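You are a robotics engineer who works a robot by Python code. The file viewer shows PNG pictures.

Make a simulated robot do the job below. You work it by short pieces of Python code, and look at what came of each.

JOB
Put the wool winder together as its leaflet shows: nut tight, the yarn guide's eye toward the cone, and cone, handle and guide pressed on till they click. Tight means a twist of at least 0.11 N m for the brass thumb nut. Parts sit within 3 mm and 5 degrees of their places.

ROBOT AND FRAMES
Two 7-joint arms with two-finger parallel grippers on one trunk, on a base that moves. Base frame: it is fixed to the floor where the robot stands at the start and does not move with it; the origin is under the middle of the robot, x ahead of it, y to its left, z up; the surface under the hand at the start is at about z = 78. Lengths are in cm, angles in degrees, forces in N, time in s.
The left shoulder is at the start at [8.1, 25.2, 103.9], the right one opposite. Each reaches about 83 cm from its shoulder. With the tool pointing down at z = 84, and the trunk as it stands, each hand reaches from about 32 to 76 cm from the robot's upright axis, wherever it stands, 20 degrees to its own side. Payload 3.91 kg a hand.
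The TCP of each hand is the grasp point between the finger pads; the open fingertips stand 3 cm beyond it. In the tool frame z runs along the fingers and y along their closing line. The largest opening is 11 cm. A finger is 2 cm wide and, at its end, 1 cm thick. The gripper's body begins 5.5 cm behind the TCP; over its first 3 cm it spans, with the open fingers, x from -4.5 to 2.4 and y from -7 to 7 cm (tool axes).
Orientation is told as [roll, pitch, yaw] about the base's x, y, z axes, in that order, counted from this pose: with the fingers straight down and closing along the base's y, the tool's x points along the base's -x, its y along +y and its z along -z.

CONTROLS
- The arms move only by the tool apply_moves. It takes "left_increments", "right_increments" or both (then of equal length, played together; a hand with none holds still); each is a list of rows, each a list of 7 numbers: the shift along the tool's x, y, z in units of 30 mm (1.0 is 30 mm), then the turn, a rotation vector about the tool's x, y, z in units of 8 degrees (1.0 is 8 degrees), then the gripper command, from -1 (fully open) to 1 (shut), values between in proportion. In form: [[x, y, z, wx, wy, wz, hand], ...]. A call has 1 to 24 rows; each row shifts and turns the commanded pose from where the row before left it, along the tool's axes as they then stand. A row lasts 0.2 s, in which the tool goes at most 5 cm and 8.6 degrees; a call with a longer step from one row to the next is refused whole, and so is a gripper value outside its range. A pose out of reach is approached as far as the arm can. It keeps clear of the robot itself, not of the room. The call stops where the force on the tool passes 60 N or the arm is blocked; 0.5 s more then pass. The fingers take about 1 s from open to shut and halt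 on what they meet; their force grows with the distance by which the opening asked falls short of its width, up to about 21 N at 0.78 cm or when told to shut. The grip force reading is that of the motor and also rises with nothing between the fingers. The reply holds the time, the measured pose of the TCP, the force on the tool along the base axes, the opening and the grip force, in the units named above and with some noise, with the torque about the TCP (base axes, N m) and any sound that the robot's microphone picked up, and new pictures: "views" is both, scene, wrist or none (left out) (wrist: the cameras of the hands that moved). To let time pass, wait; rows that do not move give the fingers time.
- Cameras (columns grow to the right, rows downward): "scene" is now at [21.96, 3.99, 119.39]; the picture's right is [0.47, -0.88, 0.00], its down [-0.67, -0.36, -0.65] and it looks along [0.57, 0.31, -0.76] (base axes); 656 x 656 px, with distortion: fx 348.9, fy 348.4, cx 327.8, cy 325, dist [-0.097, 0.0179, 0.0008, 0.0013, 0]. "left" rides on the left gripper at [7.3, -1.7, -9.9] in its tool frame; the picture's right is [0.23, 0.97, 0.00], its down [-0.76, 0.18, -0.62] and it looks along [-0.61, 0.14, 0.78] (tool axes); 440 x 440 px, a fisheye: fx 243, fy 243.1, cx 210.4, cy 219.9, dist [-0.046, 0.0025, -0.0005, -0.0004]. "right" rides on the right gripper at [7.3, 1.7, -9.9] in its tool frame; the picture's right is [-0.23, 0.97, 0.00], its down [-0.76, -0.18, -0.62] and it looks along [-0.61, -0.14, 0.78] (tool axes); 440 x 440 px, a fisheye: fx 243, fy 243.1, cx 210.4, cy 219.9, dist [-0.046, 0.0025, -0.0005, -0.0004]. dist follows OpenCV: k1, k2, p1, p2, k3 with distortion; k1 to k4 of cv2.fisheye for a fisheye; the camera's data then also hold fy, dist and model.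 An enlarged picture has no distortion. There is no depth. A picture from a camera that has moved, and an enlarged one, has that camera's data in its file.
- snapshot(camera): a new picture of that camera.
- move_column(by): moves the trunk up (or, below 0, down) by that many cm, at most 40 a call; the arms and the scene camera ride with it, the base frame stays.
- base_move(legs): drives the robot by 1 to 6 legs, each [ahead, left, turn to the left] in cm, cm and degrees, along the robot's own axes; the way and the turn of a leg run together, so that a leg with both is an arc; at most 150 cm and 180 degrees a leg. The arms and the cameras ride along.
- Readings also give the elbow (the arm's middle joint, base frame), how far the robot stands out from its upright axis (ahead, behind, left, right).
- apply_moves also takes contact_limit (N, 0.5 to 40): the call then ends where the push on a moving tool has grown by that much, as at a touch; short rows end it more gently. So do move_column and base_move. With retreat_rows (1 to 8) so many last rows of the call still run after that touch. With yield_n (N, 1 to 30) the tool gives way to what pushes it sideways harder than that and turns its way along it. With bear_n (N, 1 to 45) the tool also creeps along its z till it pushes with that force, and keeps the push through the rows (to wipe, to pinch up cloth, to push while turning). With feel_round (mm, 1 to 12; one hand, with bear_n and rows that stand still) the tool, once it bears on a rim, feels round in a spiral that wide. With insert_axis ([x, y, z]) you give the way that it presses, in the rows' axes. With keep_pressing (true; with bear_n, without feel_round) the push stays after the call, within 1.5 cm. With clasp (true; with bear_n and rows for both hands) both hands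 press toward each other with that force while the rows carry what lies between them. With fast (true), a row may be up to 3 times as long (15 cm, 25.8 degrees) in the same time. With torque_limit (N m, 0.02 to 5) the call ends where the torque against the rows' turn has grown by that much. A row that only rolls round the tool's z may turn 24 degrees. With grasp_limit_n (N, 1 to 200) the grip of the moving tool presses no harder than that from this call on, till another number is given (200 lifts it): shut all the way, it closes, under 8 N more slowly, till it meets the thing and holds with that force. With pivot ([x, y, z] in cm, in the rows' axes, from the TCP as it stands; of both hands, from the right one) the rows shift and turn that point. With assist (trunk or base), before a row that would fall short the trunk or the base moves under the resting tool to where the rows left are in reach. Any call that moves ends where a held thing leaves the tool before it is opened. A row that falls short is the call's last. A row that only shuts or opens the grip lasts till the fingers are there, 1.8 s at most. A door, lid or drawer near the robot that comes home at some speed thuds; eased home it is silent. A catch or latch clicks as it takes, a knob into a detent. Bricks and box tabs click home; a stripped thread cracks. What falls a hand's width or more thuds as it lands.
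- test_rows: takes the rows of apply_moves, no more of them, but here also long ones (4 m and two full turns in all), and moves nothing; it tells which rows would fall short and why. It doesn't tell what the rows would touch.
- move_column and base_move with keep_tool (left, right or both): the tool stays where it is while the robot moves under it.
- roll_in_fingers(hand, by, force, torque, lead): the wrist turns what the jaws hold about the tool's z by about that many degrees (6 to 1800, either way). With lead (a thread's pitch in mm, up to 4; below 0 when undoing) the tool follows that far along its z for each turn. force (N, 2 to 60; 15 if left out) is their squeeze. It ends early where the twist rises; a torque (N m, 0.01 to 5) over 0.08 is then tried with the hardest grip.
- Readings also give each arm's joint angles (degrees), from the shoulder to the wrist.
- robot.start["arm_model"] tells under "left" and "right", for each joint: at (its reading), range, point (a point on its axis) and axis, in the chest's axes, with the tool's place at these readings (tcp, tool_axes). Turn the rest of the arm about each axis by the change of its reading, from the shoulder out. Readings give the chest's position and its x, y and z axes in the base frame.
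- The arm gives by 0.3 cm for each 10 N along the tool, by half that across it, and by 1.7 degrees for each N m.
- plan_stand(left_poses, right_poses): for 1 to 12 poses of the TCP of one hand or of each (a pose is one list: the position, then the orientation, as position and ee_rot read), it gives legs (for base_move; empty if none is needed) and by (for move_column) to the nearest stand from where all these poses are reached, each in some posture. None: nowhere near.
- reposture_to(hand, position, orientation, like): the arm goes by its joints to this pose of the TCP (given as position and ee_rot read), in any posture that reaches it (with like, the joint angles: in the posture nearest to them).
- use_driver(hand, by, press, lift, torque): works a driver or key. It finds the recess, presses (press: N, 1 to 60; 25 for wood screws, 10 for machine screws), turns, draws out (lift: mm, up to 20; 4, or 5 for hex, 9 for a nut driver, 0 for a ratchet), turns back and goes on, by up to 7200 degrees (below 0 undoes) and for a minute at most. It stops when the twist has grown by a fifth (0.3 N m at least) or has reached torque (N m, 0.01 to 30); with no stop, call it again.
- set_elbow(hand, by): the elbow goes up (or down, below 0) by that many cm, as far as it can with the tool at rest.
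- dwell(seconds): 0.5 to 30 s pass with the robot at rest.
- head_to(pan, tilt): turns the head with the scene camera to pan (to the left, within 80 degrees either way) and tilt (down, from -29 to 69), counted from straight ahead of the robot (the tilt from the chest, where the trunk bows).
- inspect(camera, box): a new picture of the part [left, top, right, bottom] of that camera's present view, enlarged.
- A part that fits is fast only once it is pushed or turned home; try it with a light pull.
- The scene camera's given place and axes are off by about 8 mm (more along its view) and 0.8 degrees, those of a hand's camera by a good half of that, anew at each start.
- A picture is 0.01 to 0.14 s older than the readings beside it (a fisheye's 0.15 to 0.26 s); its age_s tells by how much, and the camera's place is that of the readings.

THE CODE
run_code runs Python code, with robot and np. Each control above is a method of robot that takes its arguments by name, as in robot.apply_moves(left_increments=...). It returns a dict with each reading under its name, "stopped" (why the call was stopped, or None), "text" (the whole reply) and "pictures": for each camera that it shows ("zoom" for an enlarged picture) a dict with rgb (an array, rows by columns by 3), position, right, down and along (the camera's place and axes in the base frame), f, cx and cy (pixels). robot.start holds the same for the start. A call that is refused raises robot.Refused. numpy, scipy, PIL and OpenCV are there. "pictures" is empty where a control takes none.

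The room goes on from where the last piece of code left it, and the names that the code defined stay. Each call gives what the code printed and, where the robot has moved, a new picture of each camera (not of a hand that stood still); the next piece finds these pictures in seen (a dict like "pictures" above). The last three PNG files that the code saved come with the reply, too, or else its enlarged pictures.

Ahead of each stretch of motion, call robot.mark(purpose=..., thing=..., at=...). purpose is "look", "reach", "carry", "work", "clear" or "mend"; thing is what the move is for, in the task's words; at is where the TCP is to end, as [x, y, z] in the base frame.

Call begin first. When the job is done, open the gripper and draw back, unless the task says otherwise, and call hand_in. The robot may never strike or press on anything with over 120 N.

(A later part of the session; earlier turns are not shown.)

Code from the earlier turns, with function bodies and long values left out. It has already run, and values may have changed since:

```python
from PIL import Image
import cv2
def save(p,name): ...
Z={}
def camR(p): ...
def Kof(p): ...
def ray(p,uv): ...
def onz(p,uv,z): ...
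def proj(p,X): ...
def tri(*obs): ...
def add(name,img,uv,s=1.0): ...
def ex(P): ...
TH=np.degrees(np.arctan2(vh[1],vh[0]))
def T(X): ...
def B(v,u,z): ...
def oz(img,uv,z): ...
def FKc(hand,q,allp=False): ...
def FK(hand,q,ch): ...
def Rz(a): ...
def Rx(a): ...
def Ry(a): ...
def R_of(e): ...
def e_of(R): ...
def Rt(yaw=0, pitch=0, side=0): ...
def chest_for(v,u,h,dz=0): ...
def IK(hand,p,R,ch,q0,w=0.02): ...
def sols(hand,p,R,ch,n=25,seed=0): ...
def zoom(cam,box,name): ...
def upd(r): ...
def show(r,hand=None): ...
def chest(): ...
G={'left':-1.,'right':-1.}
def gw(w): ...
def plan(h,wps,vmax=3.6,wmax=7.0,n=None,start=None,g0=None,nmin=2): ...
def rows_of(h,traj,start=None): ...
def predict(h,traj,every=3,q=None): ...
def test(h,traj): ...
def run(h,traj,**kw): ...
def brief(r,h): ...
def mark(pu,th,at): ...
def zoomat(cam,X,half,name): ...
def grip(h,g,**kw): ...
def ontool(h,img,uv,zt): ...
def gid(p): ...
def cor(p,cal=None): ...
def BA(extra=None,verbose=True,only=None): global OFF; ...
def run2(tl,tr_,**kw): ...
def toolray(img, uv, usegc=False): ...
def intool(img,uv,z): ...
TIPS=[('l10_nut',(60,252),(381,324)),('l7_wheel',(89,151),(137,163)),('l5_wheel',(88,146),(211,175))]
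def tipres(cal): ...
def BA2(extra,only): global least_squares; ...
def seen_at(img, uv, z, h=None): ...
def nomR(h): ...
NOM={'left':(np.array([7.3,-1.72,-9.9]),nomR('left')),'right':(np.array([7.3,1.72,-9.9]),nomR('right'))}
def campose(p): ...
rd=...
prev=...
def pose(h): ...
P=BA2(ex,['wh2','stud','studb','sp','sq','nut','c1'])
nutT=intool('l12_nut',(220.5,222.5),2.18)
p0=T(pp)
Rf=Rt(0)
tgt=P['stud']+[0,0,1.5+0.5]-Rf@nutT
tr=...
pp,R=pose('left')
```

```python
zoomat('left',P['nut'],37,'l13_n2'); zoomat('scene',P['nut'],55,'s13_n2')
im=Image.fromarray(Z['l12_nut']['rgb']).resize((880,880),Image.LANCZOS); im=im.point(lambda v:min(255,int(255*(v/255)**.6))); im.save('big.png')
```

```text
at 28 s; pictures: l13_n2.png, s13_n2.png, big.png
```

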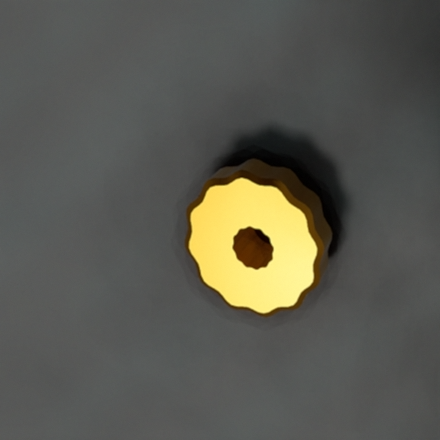

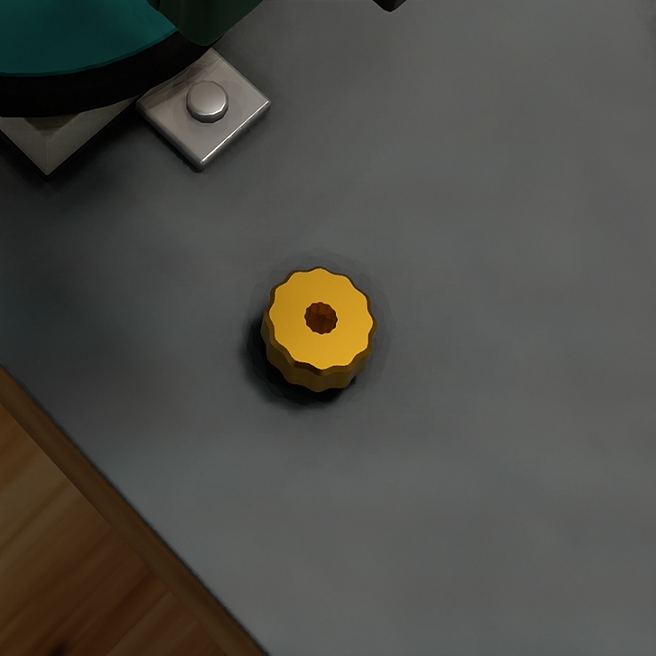

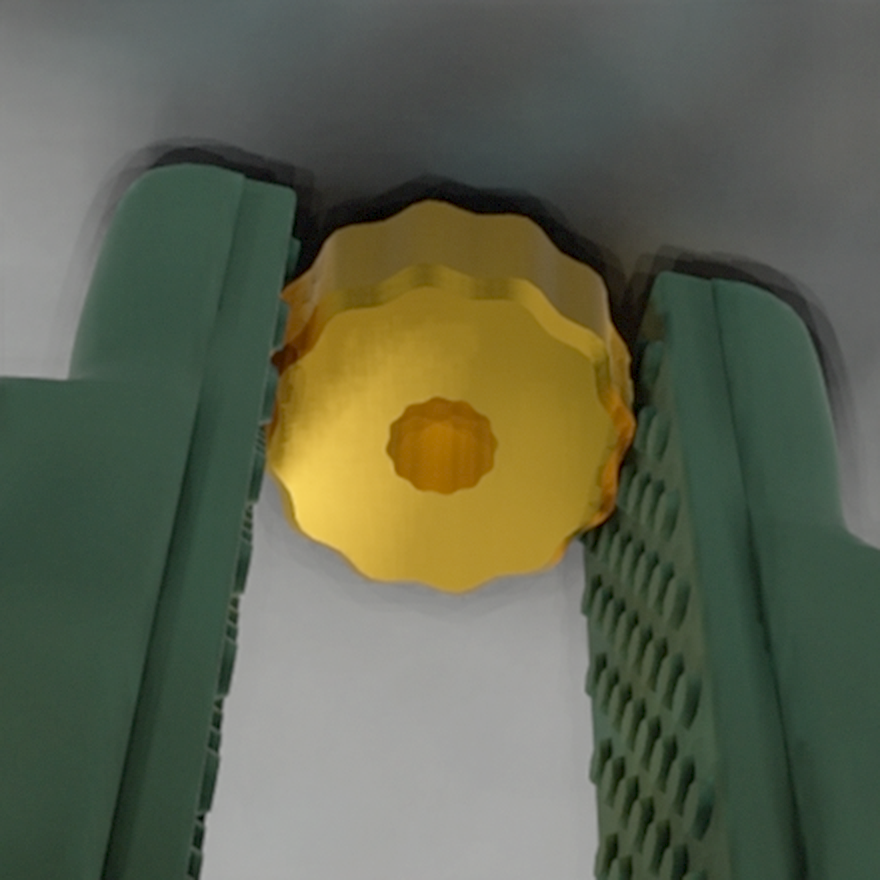

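```python
for n,img,uv in [('nut2','l13_n2',(253,248)),('nut2','s13_n2',(320.5,318)),('stud','l13_nut',(202.5,229)),('sp','l13_sp',(277.5,260)),('sq','l13_sp',(376.5,213)),('spb','l13_sp',(202,175.5)),('c3','l13_sp',(333,297)),('sp','s13',(107,91)),('spb','s13',(121,200)),('cp','s13',(418,392.5)),('cp','l13_nut',(36,209)),('tab','s13',(501,579)),('tab','s13_n2',(207,100))]: add(n,img,uv)
P=BA2(ex,['nut','nut2','cp','stud','sp','sq','tileA','rb1'])
N=T(onz(cor(Z['l13_n2']),(253,248),P['nut'][2])); print(N)
p=cor(Z['l13_n2'])
print('lobes',[round(float(np.degrees(np.arctan2(*(T(onz(p,uv,79.25))-N)[[1,0]])))%30,1) for uv in [(243,178),(211,185),(191,211),(264,313),(295,305),(315,280),(319,247),(188,246)]])
```

```text
scene [ 0.43 -0.23  0.12  0.28 -0.27 -0.  ] +- [0.09 0.13 0.13 0.12 0.11 0.09]
left [ 0.34  0.19  0.29 -0.23 -0.23 -0.16] +- [0.04 0.08 0.14 0.16 0.15 0.13]
right [-0.25 -0.05 -0.01 -0.07  0.11 -0.31] +- [0.16 0.17 0.17 0.22 0.19 0.19]
   scene [-0.01  0.   -0.   -0.01 -0.02  0.01]
   left [ 0.06 -0.02 -0.    0.05  0.13  0.02]
   left [-0.04  0.02  0.   -0.1  -0.12  0.04]
   scene [ 0.01 -0.   -0.    0.01  0.02  0.  ]
nut [45.98 14.58 79.25] +- [0.06 0.06 0.17]
nut2 [46.01 14.62 79.24] +- [0.08 0.07 0.23]
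cp [48.14 22.98 83.33] +- [0.12 0.17 0.33]
stud [48.32 26.28 82.5 ] +- [0.05 0.06 0.15]
sp [48.32 34.75 84.24] +- [0.05 0.07 0.15]
sq [48.31 42.11 79.75] +- [0.06 0.08 0.15]
tileA [65.34 61.17 78.33] +- [0.12 0.15 0.19]
rb1 [ 53.89 -34.29  80.25] +- [0.33 0.15 0.36]
rms 0.5823419533124595 [('c1', 's_base', 1.6), ('spb', 'l13_sp', 1.5), ('stud', 's3_base', 1.5), ('c4', 'l3_base', 1.4), ('cone', 's_base', 1.3), ('handle', 'r3_handle', 1.2)]
[46.01 14.62 79.25]
lobes [10.9, 10.2, 10.4, 12.6, 13.6, 14.5, 13.5, 10.9]
at 28 s; pictures: none, as the robot has not moved
```

```python
G['left']=gw(0.5)
mark('mend','brass thumb nut',B(N[0],N[1],80.9))
tr=plan('left',[(B(N[0]+.1,N[1]+.7,85.3),Rt(-3),gw(3.6)),(B(N[0],N[1],83),Rt(-3),gw(3.6)),(B(N[0],N[1],81.5),Rt(-3),gw(3.6))],vmax=1.5)
r=run('left',tr)
pp,R=pose('left'); print(T(pp))
zoomat('left',P['nut2'],45,'l14_nut')
```

```text
left T [46.06 14.68 81.59] rot(tbl) [ 0. -0. -3.] F [-0.7  0.2  0.7] Tq [-0.03  0.   -0.03] w 3.61 gf 0.1 q [-35. 142.  61. 134.  92. -68.  89.] elb [ 44.  43. 112.] stopped None
  >> left joints allow a turn about the tool's z of: [260.0, -80.0]
[46.06 14.68 81.59]
at 30 s; pictures: scene, left, l14_nut.png
```

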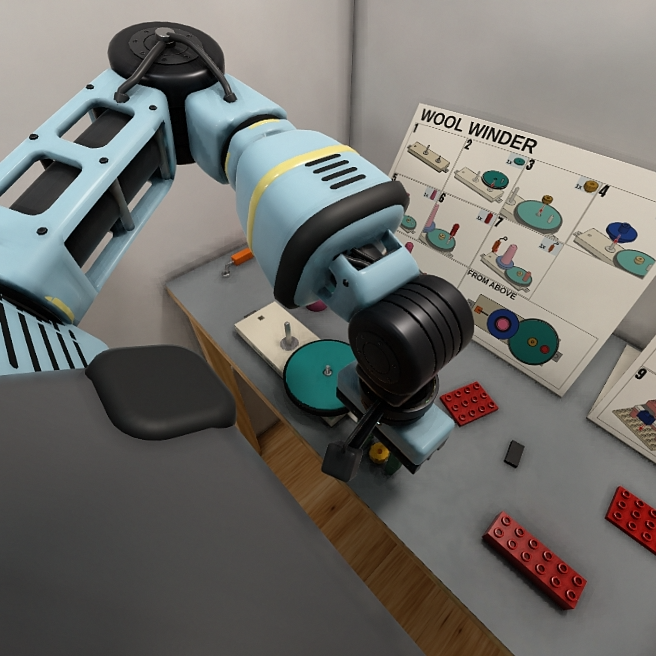

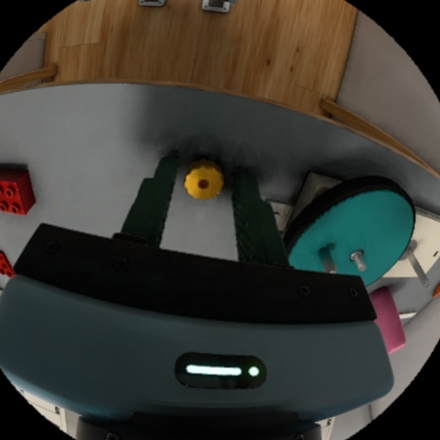

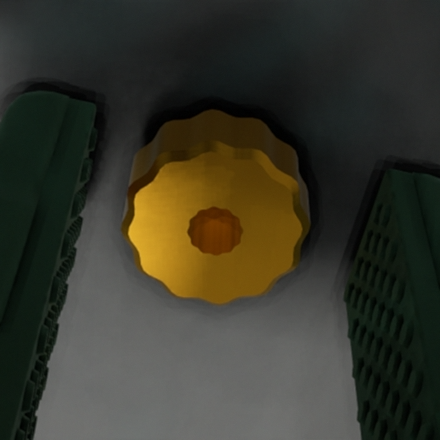

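```python
print(intool('l14_nut',(215.5,231),pp[2]-79.25))
g=G['left']
rows=[[0,0,0.05,0,0,0,g]]*9+[[0,0,-0.04,0,0,0,g]]
r=upd(robot.apply_moves(left_increments=rows,contact_limit=2.5,retreat_rows=1)); brief(r,'left')
pp,R=pose('left'); print(T(pp))
zoomat('left',P['nut2'],45,'l15_nut')
```

```text
[ 0.02 -0.13  2.34]
left T [46.16 14.71 81.22] rot(tbl) [ 0.   0.1 -3. ] F [0.  0.1 0.3] Tq [ 0.02  0.02 -0.02] w 3.61 gf 0.0 q [-36. 142.  62. 134.  91. -68.  89.] elb [ 44.  43. 111.] stopped None
  >> left joints allow a turn about the tool's z of: [260.0, -80.0]
  >> a touch in row 6; it went on from row 10
[46.16 14.71 81.22]
at 32 s; pictures: scene, left, l15_nut.png
```

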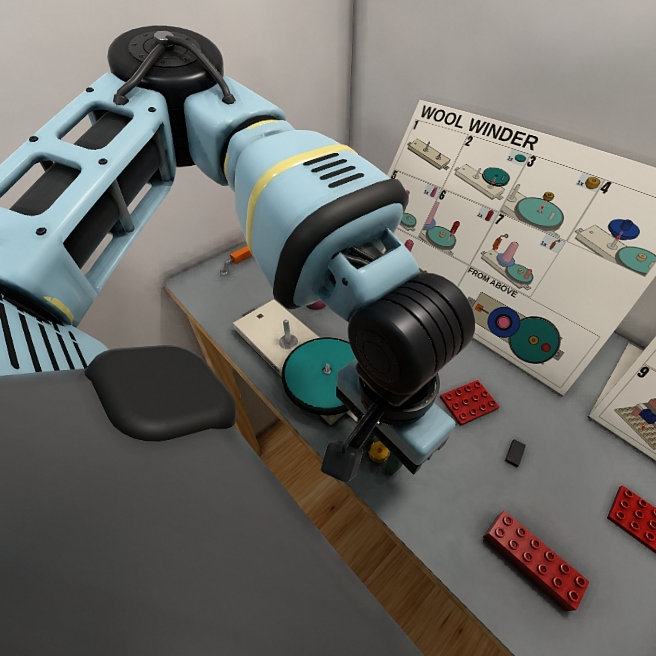

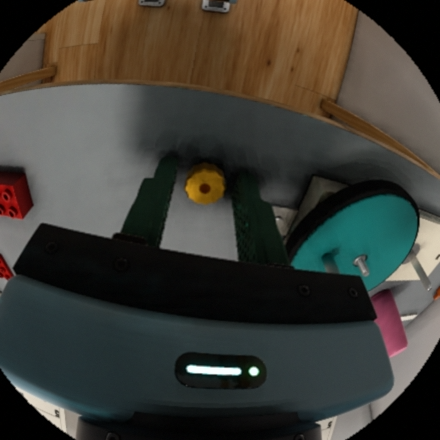

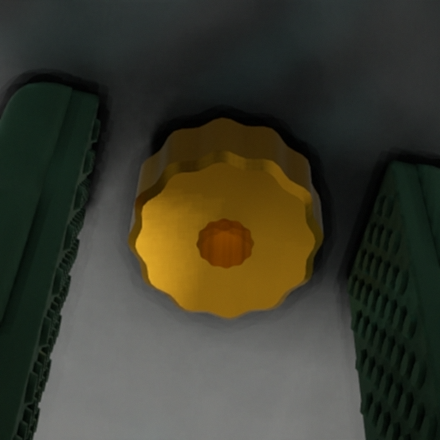

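```python
grip('left',1)
zoomat('left',P['nut2'],45,'l16_nut')
pp,R=pose('left'); print(T(pp))
mark('carry','brass thumb nut',tgt-[0,0,.9])
rows=[[0,0,-d/3,0,0,0,1.] for d in (.1,.2,.3,.4,.3,.2)]
r=upd(robot.apply_moves(left_increments=rows)); brief(r,'left')
pp,R=pose('left'); print(T(pp))
zoomat('left',pp+R@[0,0,2],45,'l17_nut'); zoomat('scene',pp+R@[0,0,2],55,'s17')
```

```text
left T [46.14 14.71 81.21] rot(tbl) [ 0.   0.1 -3. ] F [-0.2 -0.3  0.8] Tq [-0.   -0.01 -0.01] w 2.16 gf 21.0 q [-36. 142.  62. 134.  91. -68.  89.] elb [ 44.  43. 111.] stopped None
  >> left joints allow a turn about the tool's z of: [260.0, -80.0]
[46.14 14.71 81.21]
left T [46.06 14.58 82.61] rot(tbl) [-0.   0.1 -2.9] F [-0.6  0.2 -0.1] Tq [-0.   -0.01 -0.01] w 2.16 gf 20.5 q [-34. 141.  63. 134.  94. -69.  88.] elb [ 44.  44. 112.] stopped None
  >> left joints allow a turn about the tool's z of: [260.0, -80.0]
[46.06 14.58 82.61]
at 35 s; pictures: scene, left, l16_nut.png, l17_nut.png, s17.png
```

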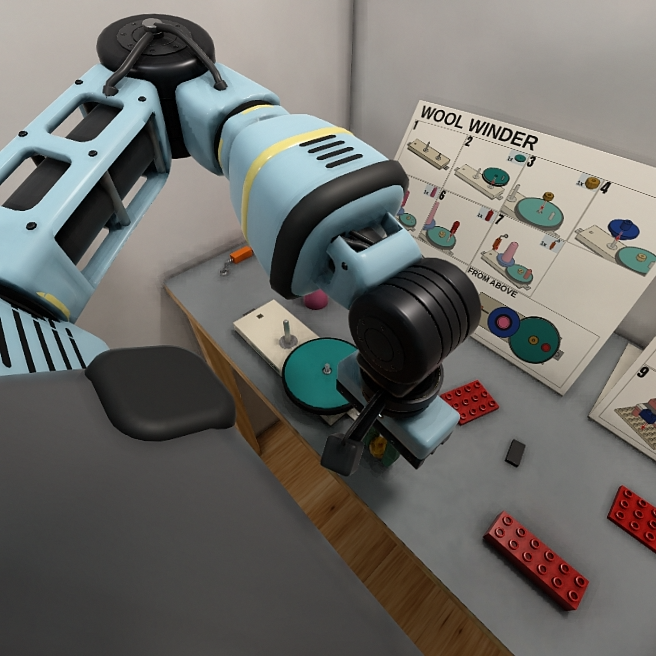

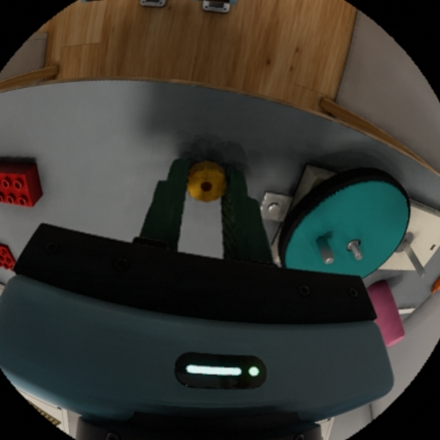

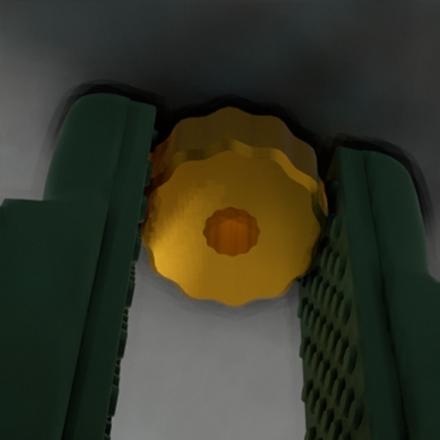

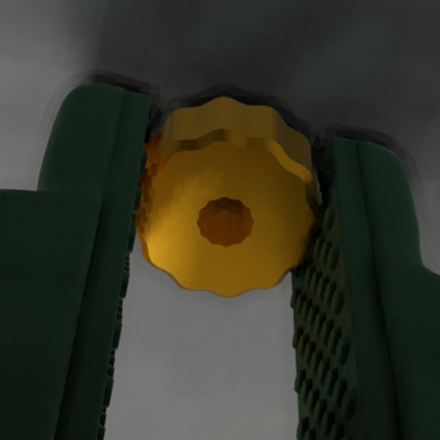

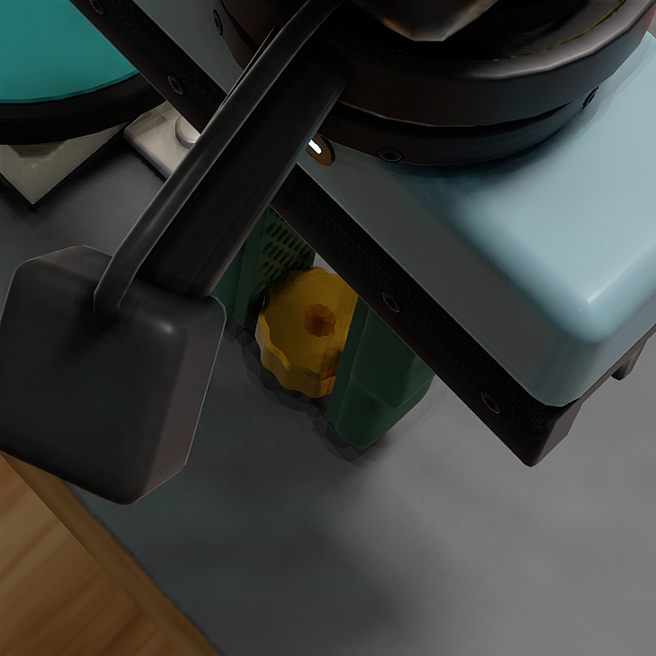

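```python
nutT=intool('l17_nut',(224.5,221.5),1.97); print(nutT)
p0=T(pp); Rf=Rt(0); tgt=P['stud']+[0,0,1.5+0.55]-Rf@nutT; print(T(tgt))
tr=plan('left',[(B(p0[0]+.15,p0[1]+.6,85.3),None),(B(47,19.5,87.6),Rf),(B(T(tgt)[0]-.05,T(tgt)[1]-.8,87.4),Rf),(tgt,Rf)],vmax=1.3)
r=run('left',tr)
pp,R=pose('left'); print(T(pp),e_of(Rz(-TH)@R))
zoomat('left',P['stud'],45,'l18_nut'); zoom('left',[280,160,390,270],'l18_sp'); zoomat('scene',P['stud'],60,'s18')
```

```text
[0.12 0.02 1.97]
[48.44 26.26 86.52]
left T [48.52 26.27 86.5 ] rot(tbl) [-0.3 -0.  -0.2] F [ 0.8  0.  -0.8] Tq [-0.05 -0.01  0.  ] w 2.16 gf 20.9 q [-27. 118.  61. 133.  98. -79.  67.] elb [ 34.  53. 111.] stopped None
  >> left joints allow a turn about the tool's z of: [240.0, -100.0]
[48.52 26.27 86.5 ] [-0.25 -0.04 -0.22]
at 38 s; pictures: scene, left, l18_nut.png, l18_sp.png, s18.png
```

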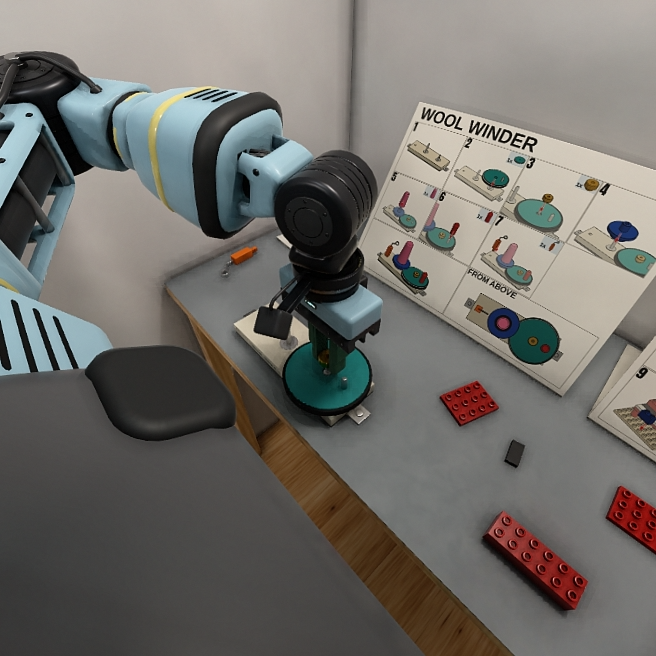

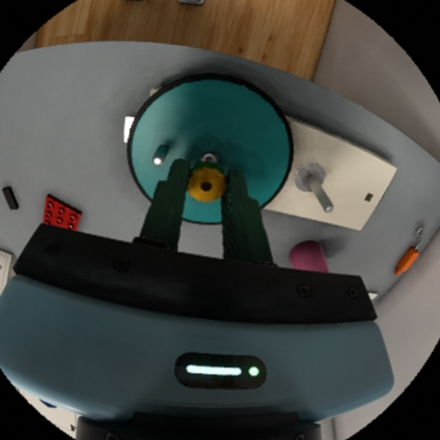

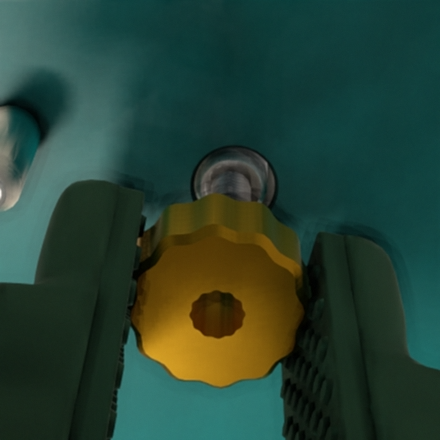

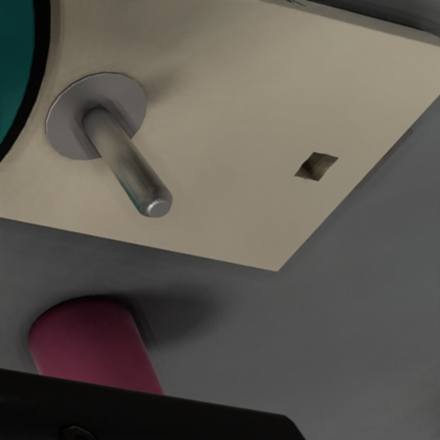

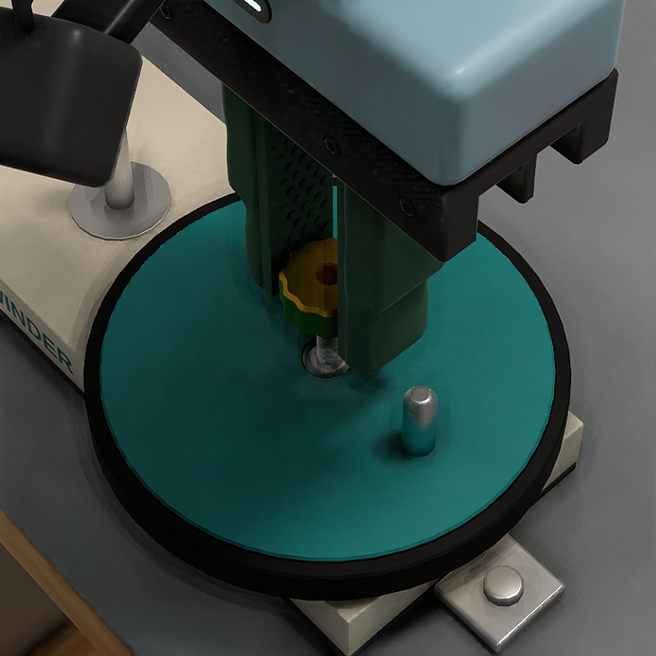

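```python
for n,img,uv in [('sp','l18_sp',(157.5,208.5)),('sq','l18_sp',(316.5,167)),('spb','l18_sp',(96.5,115.5)),('c3','l18_sp',(278,272)),('spb','s18',(119.5,201)),('cp','s18',(421,394.5)),('tab','s18',(503.5,583))]: add(n,img,uv)
P=BA2(ex,['cp','stud','sp','sq'])
p=cor(Z['l18_nut']); s=cor(Z['s18'])
for z in (81.2,81.35,81.5,82.5): print(z,proj(p,[*P['stud'][:2],z]),proj(s,[*P['stud'][:2],z]))
X,e=tri((p,(217,314)),(s,(328,273))); print('nut top',T(X),e)
nutT=intool('l18_nut',(217,314),1.97); print(nutT,T(pp+R@nutT), T(onz(p,(217,314),pp[2]-1.97)),T(onz(s,(328,273),pp[2]-1.97)))
```

```text
scene [ 0.42 -0.21  0.13  0.28 -0.28 -0.01] +- [0.09 0.13 0.13 0.12 0.11 0.09]
left [ 0.35  0.19  0.31 -0.22 -0.23 -0.19] +- [0.04 0.08 0.14 0.15 0.14 0.13]
right [-0.25 -0.07  0.01 -0.07  0.11 -0.32] +- [0.16 0.17 0.17 0.22 0.19 0.19]
   left [-0.04  0.01  0.   -0.08 -0.12  0.06]
   scene [ 0.01 -0.   -0.    0.    0.02 -0.  ]
   left [-0.01  0.05  0.   -0.13 -0.03 -0.08]
   scene [-0.   -0.   -0.    0.01 -0.01  0.  ]
cp [48.19 23.02 83.21] +- [0.11 0.16 0.3 ]
stud [48.32 26.28 82.47] +- [0.05 0.06 0.15]
sp [48.32 34.76 84.21] +- [0.05 0.06 0.15]
sq [48.31 42.11 79.73] +- [0.06 0.08 0.15]
rms 0.5858427950186764 [('c1', 's_base', 1.6), ('stud', 's3_base', 1.5), ('c4', 'l3_base', 1.4), ('cone', 's_base', 1.3), ('spb', 'l13_sp', 1.3), ('spb', 'l18_sp', 1.2)]
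81.2 [[224.97 185.71]] [[328.86 356.9 ]]
81.35 [[224.78 190.12]] [[328.83 353.31]]
81.5 [[224.59 194.59]] [[328.81 349.71]]
82.5 [[223.24 226.18]] [[328.64 325.23]]
nut top [48.34 26.26 84.64] [0.08 0.08]
[0.12 0.02 1.97] [48.4  26.28 84.53] [48.5  26.28 84.53] [48.31 26.29 84.53]
at 38 s; pictures: none, as the robot has not moved
```

```python
mark('carry','brass thumb nut',tgt-[0,0,.7])
rows=[[0.01,0.02,0.04,0,0,0,1.]]+[[0,0,0.05,0,0,0,1.]]*12
r=upd(robot.apply_moves(left_increments=rows,contact_limit=3.5)); brief(r,'left')
pp,R=pose('left'); print(T(pp))
zoomat('left',P['stud'],45,'l19_nut'); zoomat('scene',P['stud'],55,'s19')
```

```text
left T [48.41 26.32 85.94] rot(tbl) [-0.4  0.1 -0.2] F [-1.  -2.3 -1.7] Tq [-0.08  0.01  0.03] w 2.16 gf 20.8 q [-27. 118.  60. 133.  97. -78.  67.] elb [ 34.  53. 110.] stopped stopped in row 7 (left hand): the force on the tool changed by as much as was asked; the commanded pose now lies on the row's line, as far along as the tool got
  >> left joints allow a turn about the tool's z of: [240.0, -100.0]
  >> stopped in row 7 (left hand): the force on the tool changed by as much as was asked; the commanded pose now lies on the row's line, as far along as the tool got
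[48.41 26.32 85.94]
at 40 s; pictures: scene, left, l19_nut.png, s19.png
```

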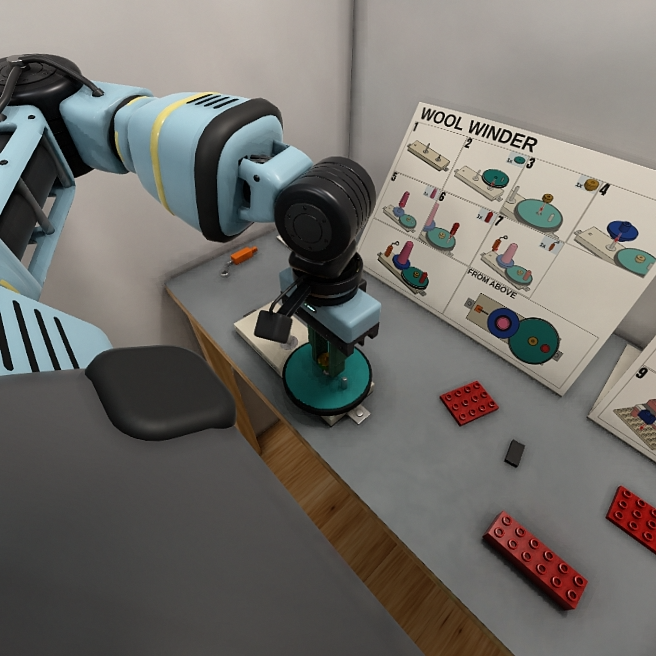

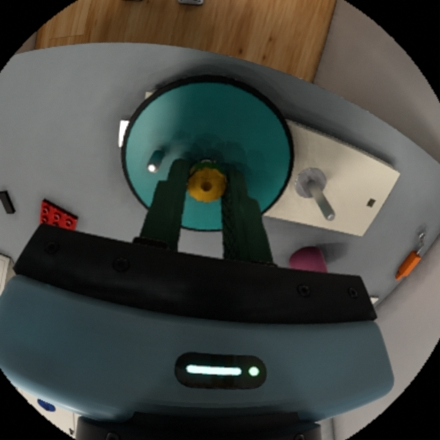

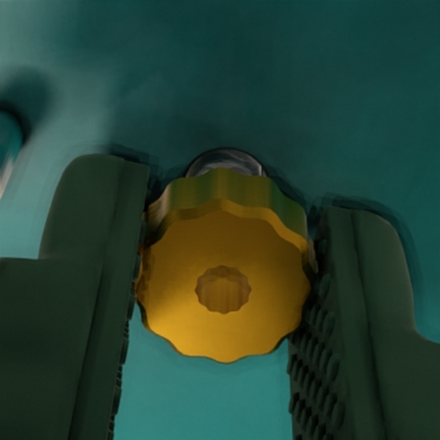

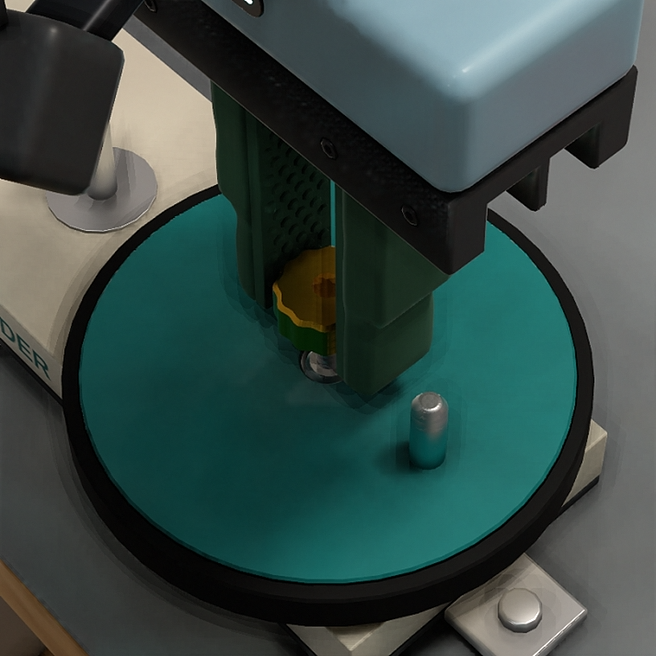

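```python
mark('work','brass thumb nut',pp-[0,0,1.1])
rows=[[0,-0.012,0,0,0,0.5,1.]]+[[0,0,0,0,0,1.05,1.]]*21+[[0,0,0,0,0,0.5,1.]]
r=upd(robot.apply_moves(left_increments=rows,pivot=[0.12,0.02,0],bear_n=3,torque_limit=0.1)); brief(r,'left')
pp,R=pose('left'); print(T(pp),e_of(Rz(-TH)@R))
zoomat('left',P['stud'],45,'l20_nut'); zoomat('scene',P['stud'],55,'s20')
```

```text
left T [48.17 26.35 85.19] rot(tbl) [  0.1  -0.2 175.5] F [-3.2 -3.3  4.5] Tq [-0.09  0.12 -0.01] w 2.16 gf 20.9 q [ -25.  119.   56.  134.   97.  -76. -117.] elb [ 34.  53. 111.] stopped None
  >> left joints allow a turn about the tool's z of: [50.0, -290.0]
[48.17 26.35 85.19] [  0.08  -0.17 175.52]
at 44 s; pictures: scene, left, l20_nut.png, s20.png
```

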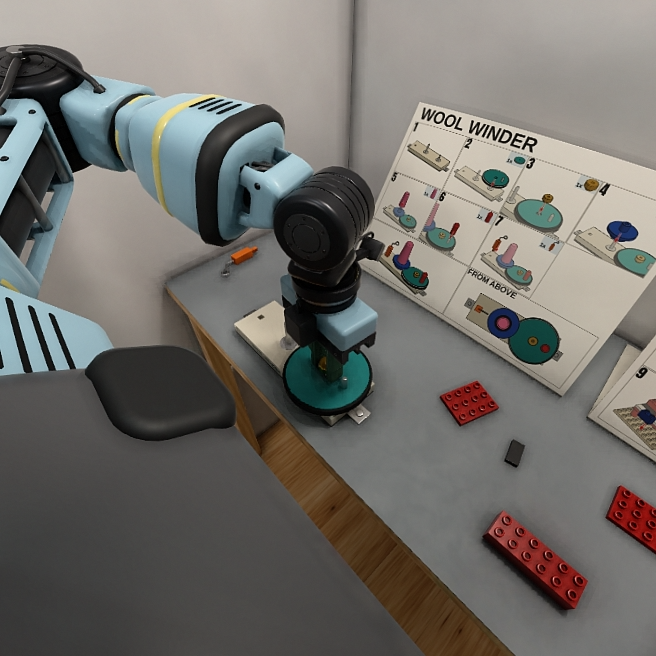

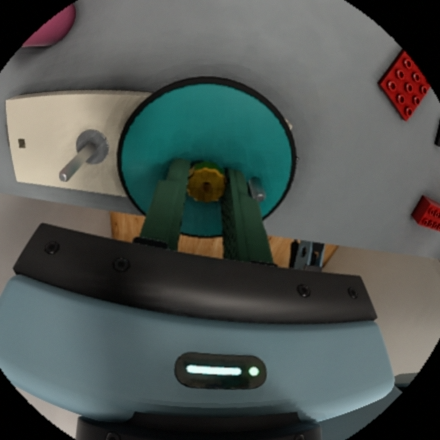

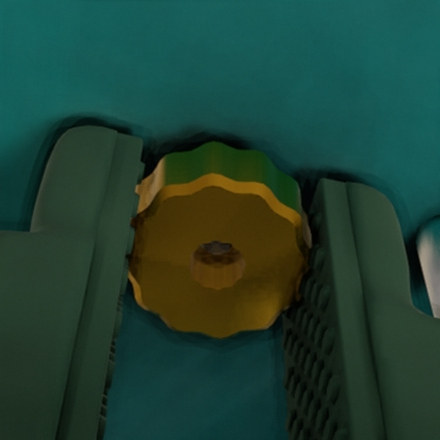

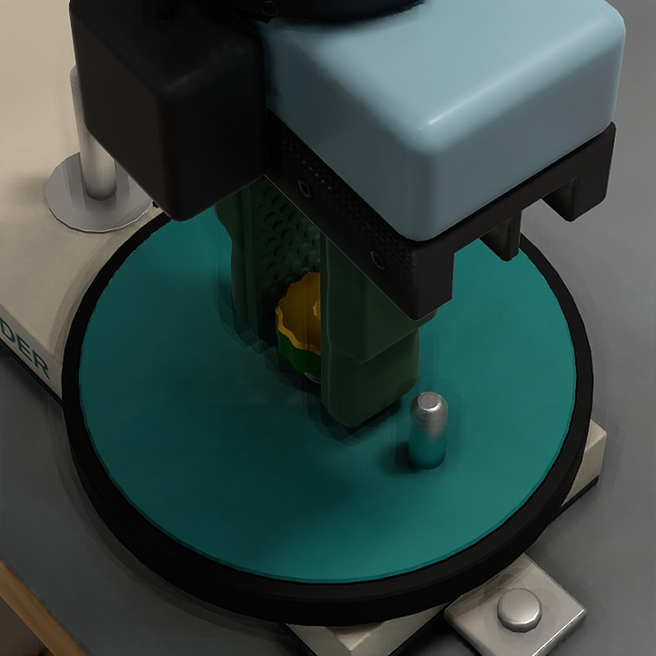

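```python
g=gw(2.95)
d=R.T@(B(48.25,26.29,85.4)-pp)/3
rows=[[0,0,0,0,0,0,g],[*map(float,d),0,0,0,g]]+[[0,0,0,0,0,-w,g] for w in (1,2,2.8,2.8,2.8,2.8,2.8,2.8,2,1.2)]
r=upd(robot.apply_moves(left_increments=rows)); G['left']=g; brief(r,'left')
pp,R=pose('left'); print(T(pp),e_of(Rz(-TH)@R))
zoomat('left',P['stud'],45,'l21_nut'); zoomat('scene',P['stud'],55,'s21')
```

```text
left T [48.24 26.41 85.24] rot(tbl) [ 0.1 -0.  -0.4] F [ 0.4  0.2 -0.2] Tq [-0.02  0.02  0.01] w 2.96 gf 0.0 q [-18. 121.  49. 134.  98. -72.  67.] elb [ 34.  52. 113.] stopped None
  >> left joints allow a turn about the tool's z of: [240.0, -110.0]
[48.24 26.41 85.24] [ 0.11 -0.01 -0.4 ]
at 48 s; pictures: scene, left, l21_nut.png, s21.png
```

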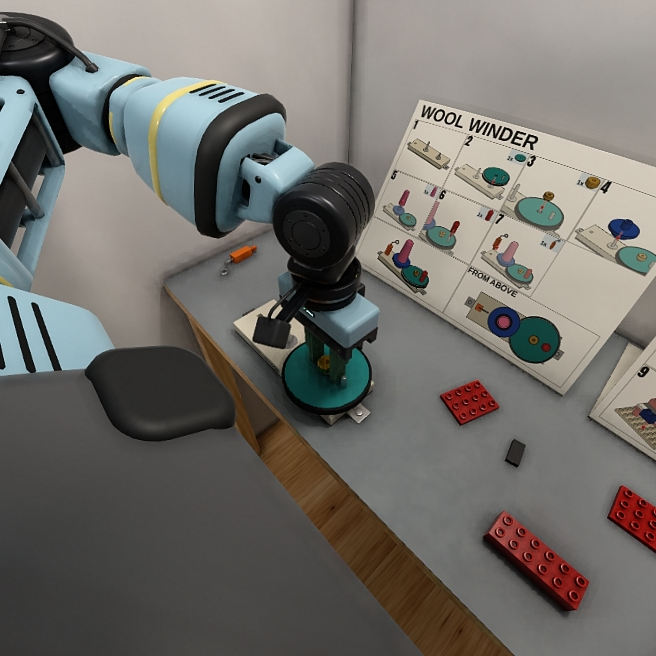

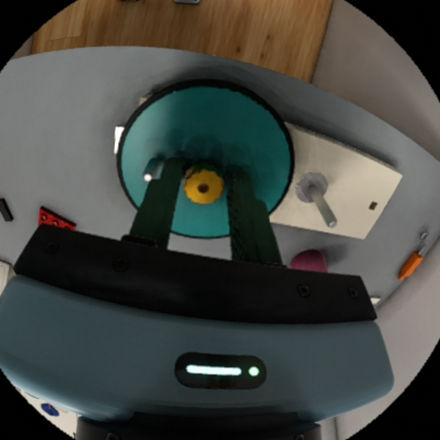

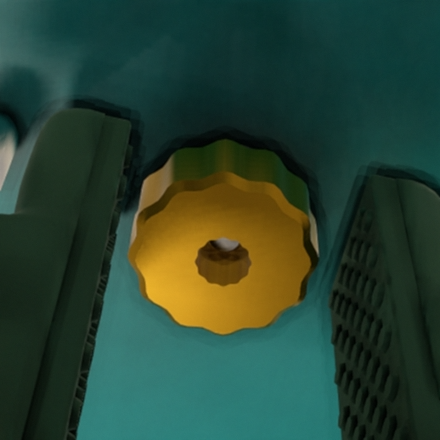

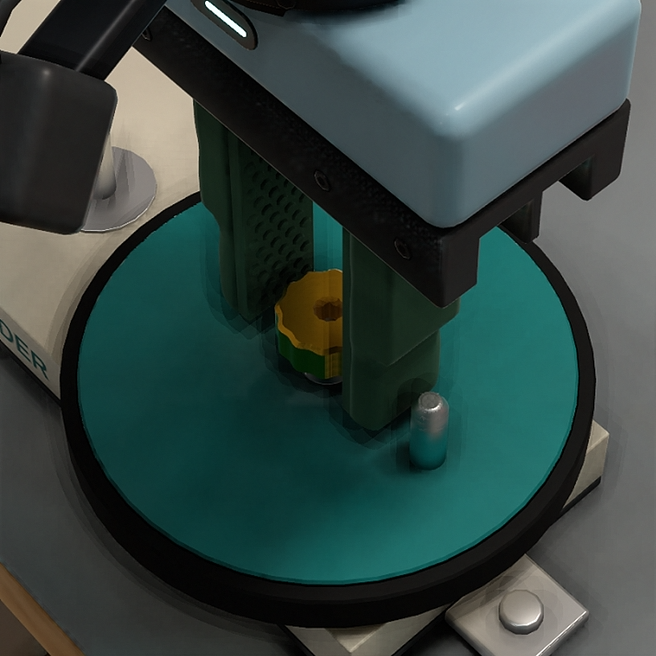

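```python
X,e=tri((cor(Z['l21_nut']),(222.5,262)),(cor(Z['s21']),(328.5,309))); print(T(X),e)
nt_=intool('l21_nut',(222.5,262),pp[2]-83.22); print(nt_)
rows=[[float(nt_[0])/3,float(nt_[1])/3,-0.03,0,0,0,G['left']]]
r=upd(robot.apply_moves(left_increments=rows)); brief(r,'left')
pp,R=pose('left'); print(T(pp))
r=upd(robot.roll_in_fingers(hand='left',by=1800,force=12,torque=0.17,lead=1.0)); brief(r,'left')
pp,R=pose('left'); print(T(pp),e_of(Rz(-TH)@R))
zoomat('left',P['stud'],45,'l22_nut'); zoomat('scene',P['stud'],55,'s22')
```

```text
[48.38 26.31 83.05] [0.04 0.04]
[-0.08 -0.11  2.02]
left T [48.32 26.1  85.26] rot(tbl) [ 0.1 -0.1 -0.5] F [-0.2  0.4 -0.7] Tq [-0.   -0.01 -0.02] w 2.96 gf 0.1 q [-18. 121.  49. 134.  99. -72.  67.] elb [ 34.  52. 113.] stopped None
  >> left joints allow a turn about the tool's z of: [240.0, -110.0]
[48.32 26.1  85.26]
left T [48.32 26.31 84.86] rot(tbl) [  0.2  -1.  138.6] F [ 0.6 -0.2  1.5] Tq [-0.03  0.   -0.01] w 3.51 gf 0.0 q [ -11.  126.   39.  133.  102.  -66. -156.] elb [ 34.  51. 116.] stopped None
  >> fingers rolled: 1300.0
  >> strokes: 8
[48.32 26.31 84.86] [  0.19  -1.03 138.61]
at 112 s; pictures: scene, left, l22_nut.png, s22.png
```

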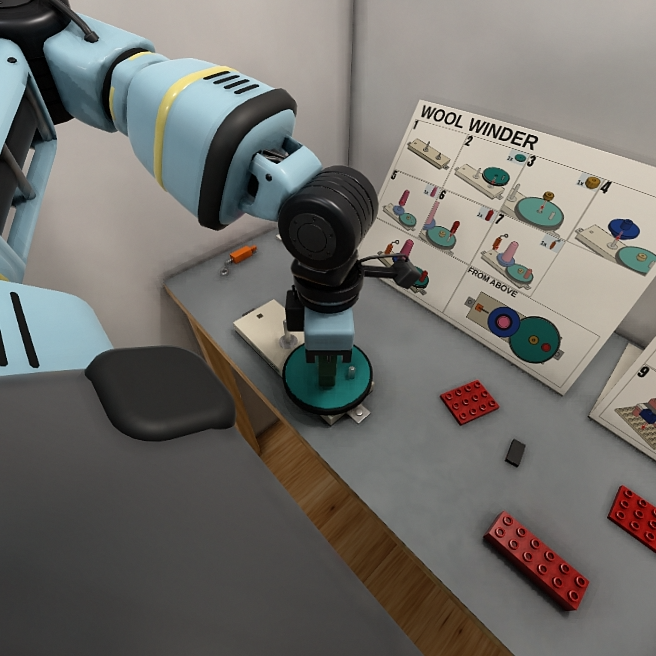

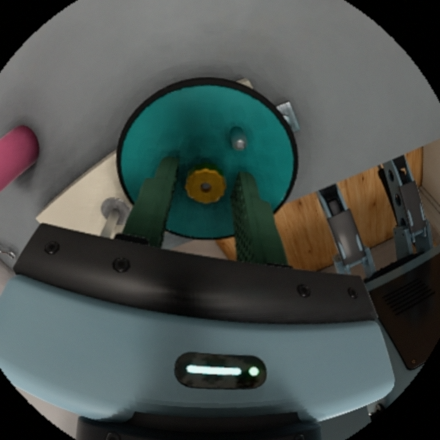

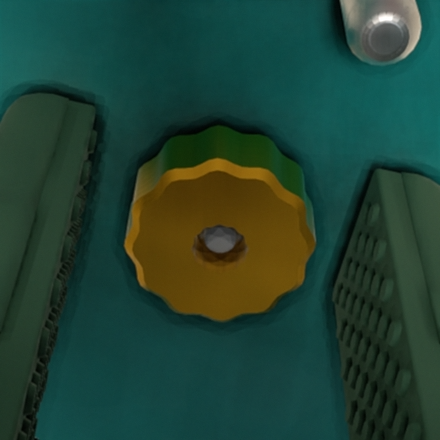

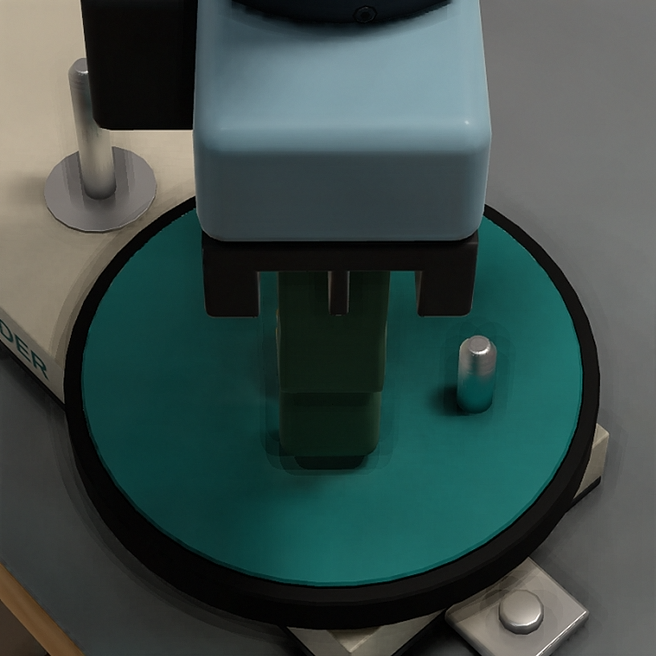

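```python
print(r['text']); print({k:v for k,v in r.items() if k not in ('text','pictures')}.keys())
```

```text
clock: 112.4
left_position: [35.99, 41.51, 84.98]
left_ee_rot: [0.2, -1.1, 159.0]
left_wrist_force: [0.6, 0.0, 1.5]
left_mean force: [-0.07, 0.46, 0.04]
left_ft_torque: [-0.03, -0.01, -0.01]
left_width: 3.51
left_grip_force: 0.0
left_joint angles: [-11.1, 126.4, 39.1, 133.0, 101.8, -65.7, -155.6]
left_elbow: [14.67, 59.35, 116.33]
right_position: [56.16, 5.91, 106.85]
right_ee_rot: [0.1, -0.1, 20.3]
right_wrist_force: [0.5, 0.1, -0.3]
right_mean force: [-0.21, 0.08, 0.04]
right_ft_torque: [0.0, -0.02, -0.02]
right_width: 6.01
right_grip_force: 0.0
right_joint angles: [147.5, 32.3, -80.0, 100.5, 114.6, -107.4, 73.4]
right_elbow: [55.51, -22.89, 115.29]
trunk travel left (down, up): [-29.2, 22.3]
robot x, y, heading: [8.53, 3.07, 20.1]
stands out: [50.5, 31.7, 58.5, 47.3]
chest position: [14.63, 5.33, 104.21]
chest axes: [[0.7796, 0.2805, -0.5599], [-0.3386, 0.9409, 0.0], [0.5269, 0.1896, 0.8285]]
head pan, tilt: [47.9, 47.1]
fingers rolled: 1300.0
strokes: 8
dict_keys(['stopped', 'clock', 'left_position', 'left_ee_rot', 'left_wrist_force', 'left_mean force', 'left_ft_torque', 'left_width', 'left_grip_force', 'left_joint angles', 'left_elbow', 'right_position', 'right_ee_rot', 'right_wrist_force', 'right_mean force', 'right_ft_torque', 'right_width', 'right_grip_force', 'right_joint angles', 'right_elbow', 'trunk travel left (down, up)', 'robot x, y, heading', 'stands out', 'chest position', 'chest axes', 'head pan, tilt', 'fingers rolled', 'strokes'])
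at 112 s; pictures: none, as the robot has not moved
```

```python
print(intool('l22_nut',(219.5,245),2.0))
r=upd(robot.roll_in_fingers(hand='left',by=900,force=12,torque=0.17,lead=1.0)); brief(r,'left')
pp,R=pose('left'); print(T(pp),e_of(Rz(-TH)@R))
zoomat('left',P['stud'],45,'l23_nut'); zoomat('scene',P['stud'],55,'s23')
```

```text
[0.06 0.   2.  ]
left T [48.2  26.24 84.92] rot(tbl) [ -0.2   0.8 -41.1] F [-0.3 -1.  -0.2] Tq [-0.02 -0.02 -0.01] w 3.51 gf 0.1 q [ -1. 138.  24. 133. 109. -52.  20.] elb [ 34.  46. 123.] stopped None
  >> fingers rolled: 900.0
  >> strokes: 7
[48.2  26.24 84.92] [ -0.22   0.85 -41.1 ]
at 179 s; pictures: scene, left, l23_nut.png, s23.png
```

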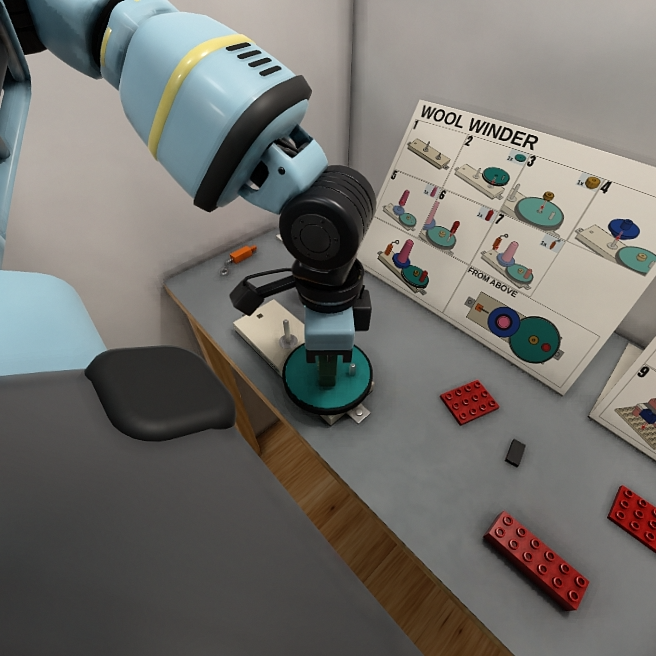

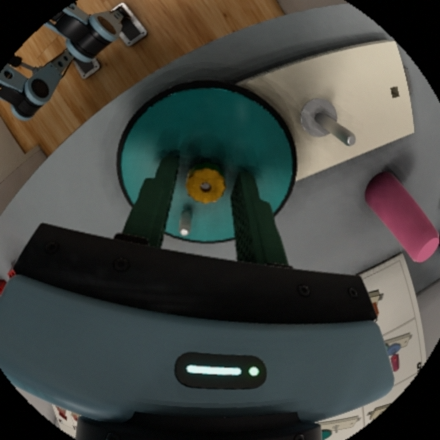

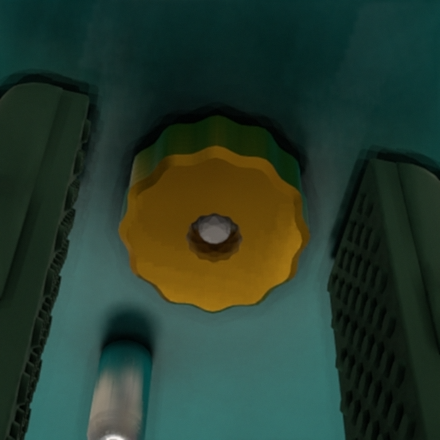

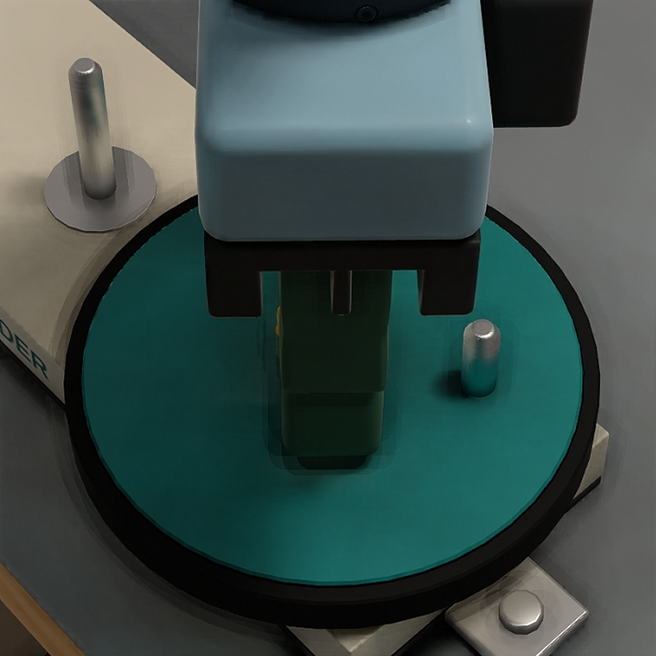

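```python
def lobes(img,c,z=None):
    # phase (mod 30, table axes) of the nut's lobes from the outline of its far half
    p=cor(Z[img]); im=p['rgb'].astype(float); yel=im[...,0]-im[...,2]
    C=onz(p,c,z); A=np.arange(0,360,1.); out=[]
    for a in A:
        rr=np.linspace(.9,1.4,60); X=C+np.outer(rr,B(np.cos(np.radians(a)),np.sin(np.radians(a)),0)); X[:,2]=z-.1
        uv=proj(p,X); v=cv2.remap(yel.astype(np.float32),uv[:,0:1].astype(np.float32),uv[:,1:2].astype(np.float32),cv2.INTER_LINEAR)[:,0]
        out.append(rr[np.argmax(v<5)] if uv[-1,1]>c[1]+25 else np.nan)
    out=np.array(out); m=np.isfinite(out); Aa=np.radians(A[m])
    M=np.c_[np.ones(m.sum()),np.cos(Aa),np.sin(Aa),np.cos(12*Aa),np.sin(12*Aa)]; k=np.linalg.lstsq(M,out[m],rcond=None)[0]
    return round(float(np.degrees(np.arctan2(k[4],k[3]))/12%30),1),round(float(np.hypot(k[3],k[4])),3)
print(lobes('l22_nut',(219.5,245),82.75),lobes('l23_nut',(214.5,237),82.75))
G['left']=1.
r=upd(robot.apply_moves(left_increments=[[0,0,0,0,0,0,1.]],grasp_limit_n=200)); brief(r,'left')
zoomat('left',P['stud'],45,'l24_nut')
rows=[[0,0,0,0,0,0.25,1.]]*6+[[0,0,0,0,0,0,1.]]*3
r=upd(robot.apply_moves(left_increments=rows,torque_limit=0.2)); brief(r,'left'); print(r.get('left_mean force'),[k for k in r if 'mean' in k])
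zoomat('left',P['stud'],45,'l25_nut')
```

```text
(2.3, 0.036) (29.8, 0.037)
left T [48.2  26.23 84.92] rot(tbl) [ -0.2   0.8 -41.1] F [-0.2  0.7 -0.6] Tq [ 0.02 -0.02 -0.01] w 2.18 gf 20.7 q [ -1. 138.  24. 133. 109. -52.  20.] elb [ 34.  46. 123.] stopped None
  >> left joints allow a turn about the tool's z of: [190.0, -150.0]
left T [48.14 26.26 84.9 ] rot(tbl) [ -0.1   1.2 -48.2] F [0.5 0.3 0.4] Tq [ 0.03 -0.03 -0.06] w 2.17 gf 20.6 q [ -3. 134.  28. 133. 107. -56.  15.] elb [ 34.  48. 121.] stopped stopped in row 5 (left hand): the torque grew by the amount asked; the commanded pose is now the measured one
  >> left joints allow a turn about the tool's z of: [190.0, -160.0]
  >> stopped in row 5 (left hand): the torque grew by the amount asked; the commanded pose is now the measured one
None []
at 181 s; pictures: scene, left, l24_nut.png, l25_nut.png
```

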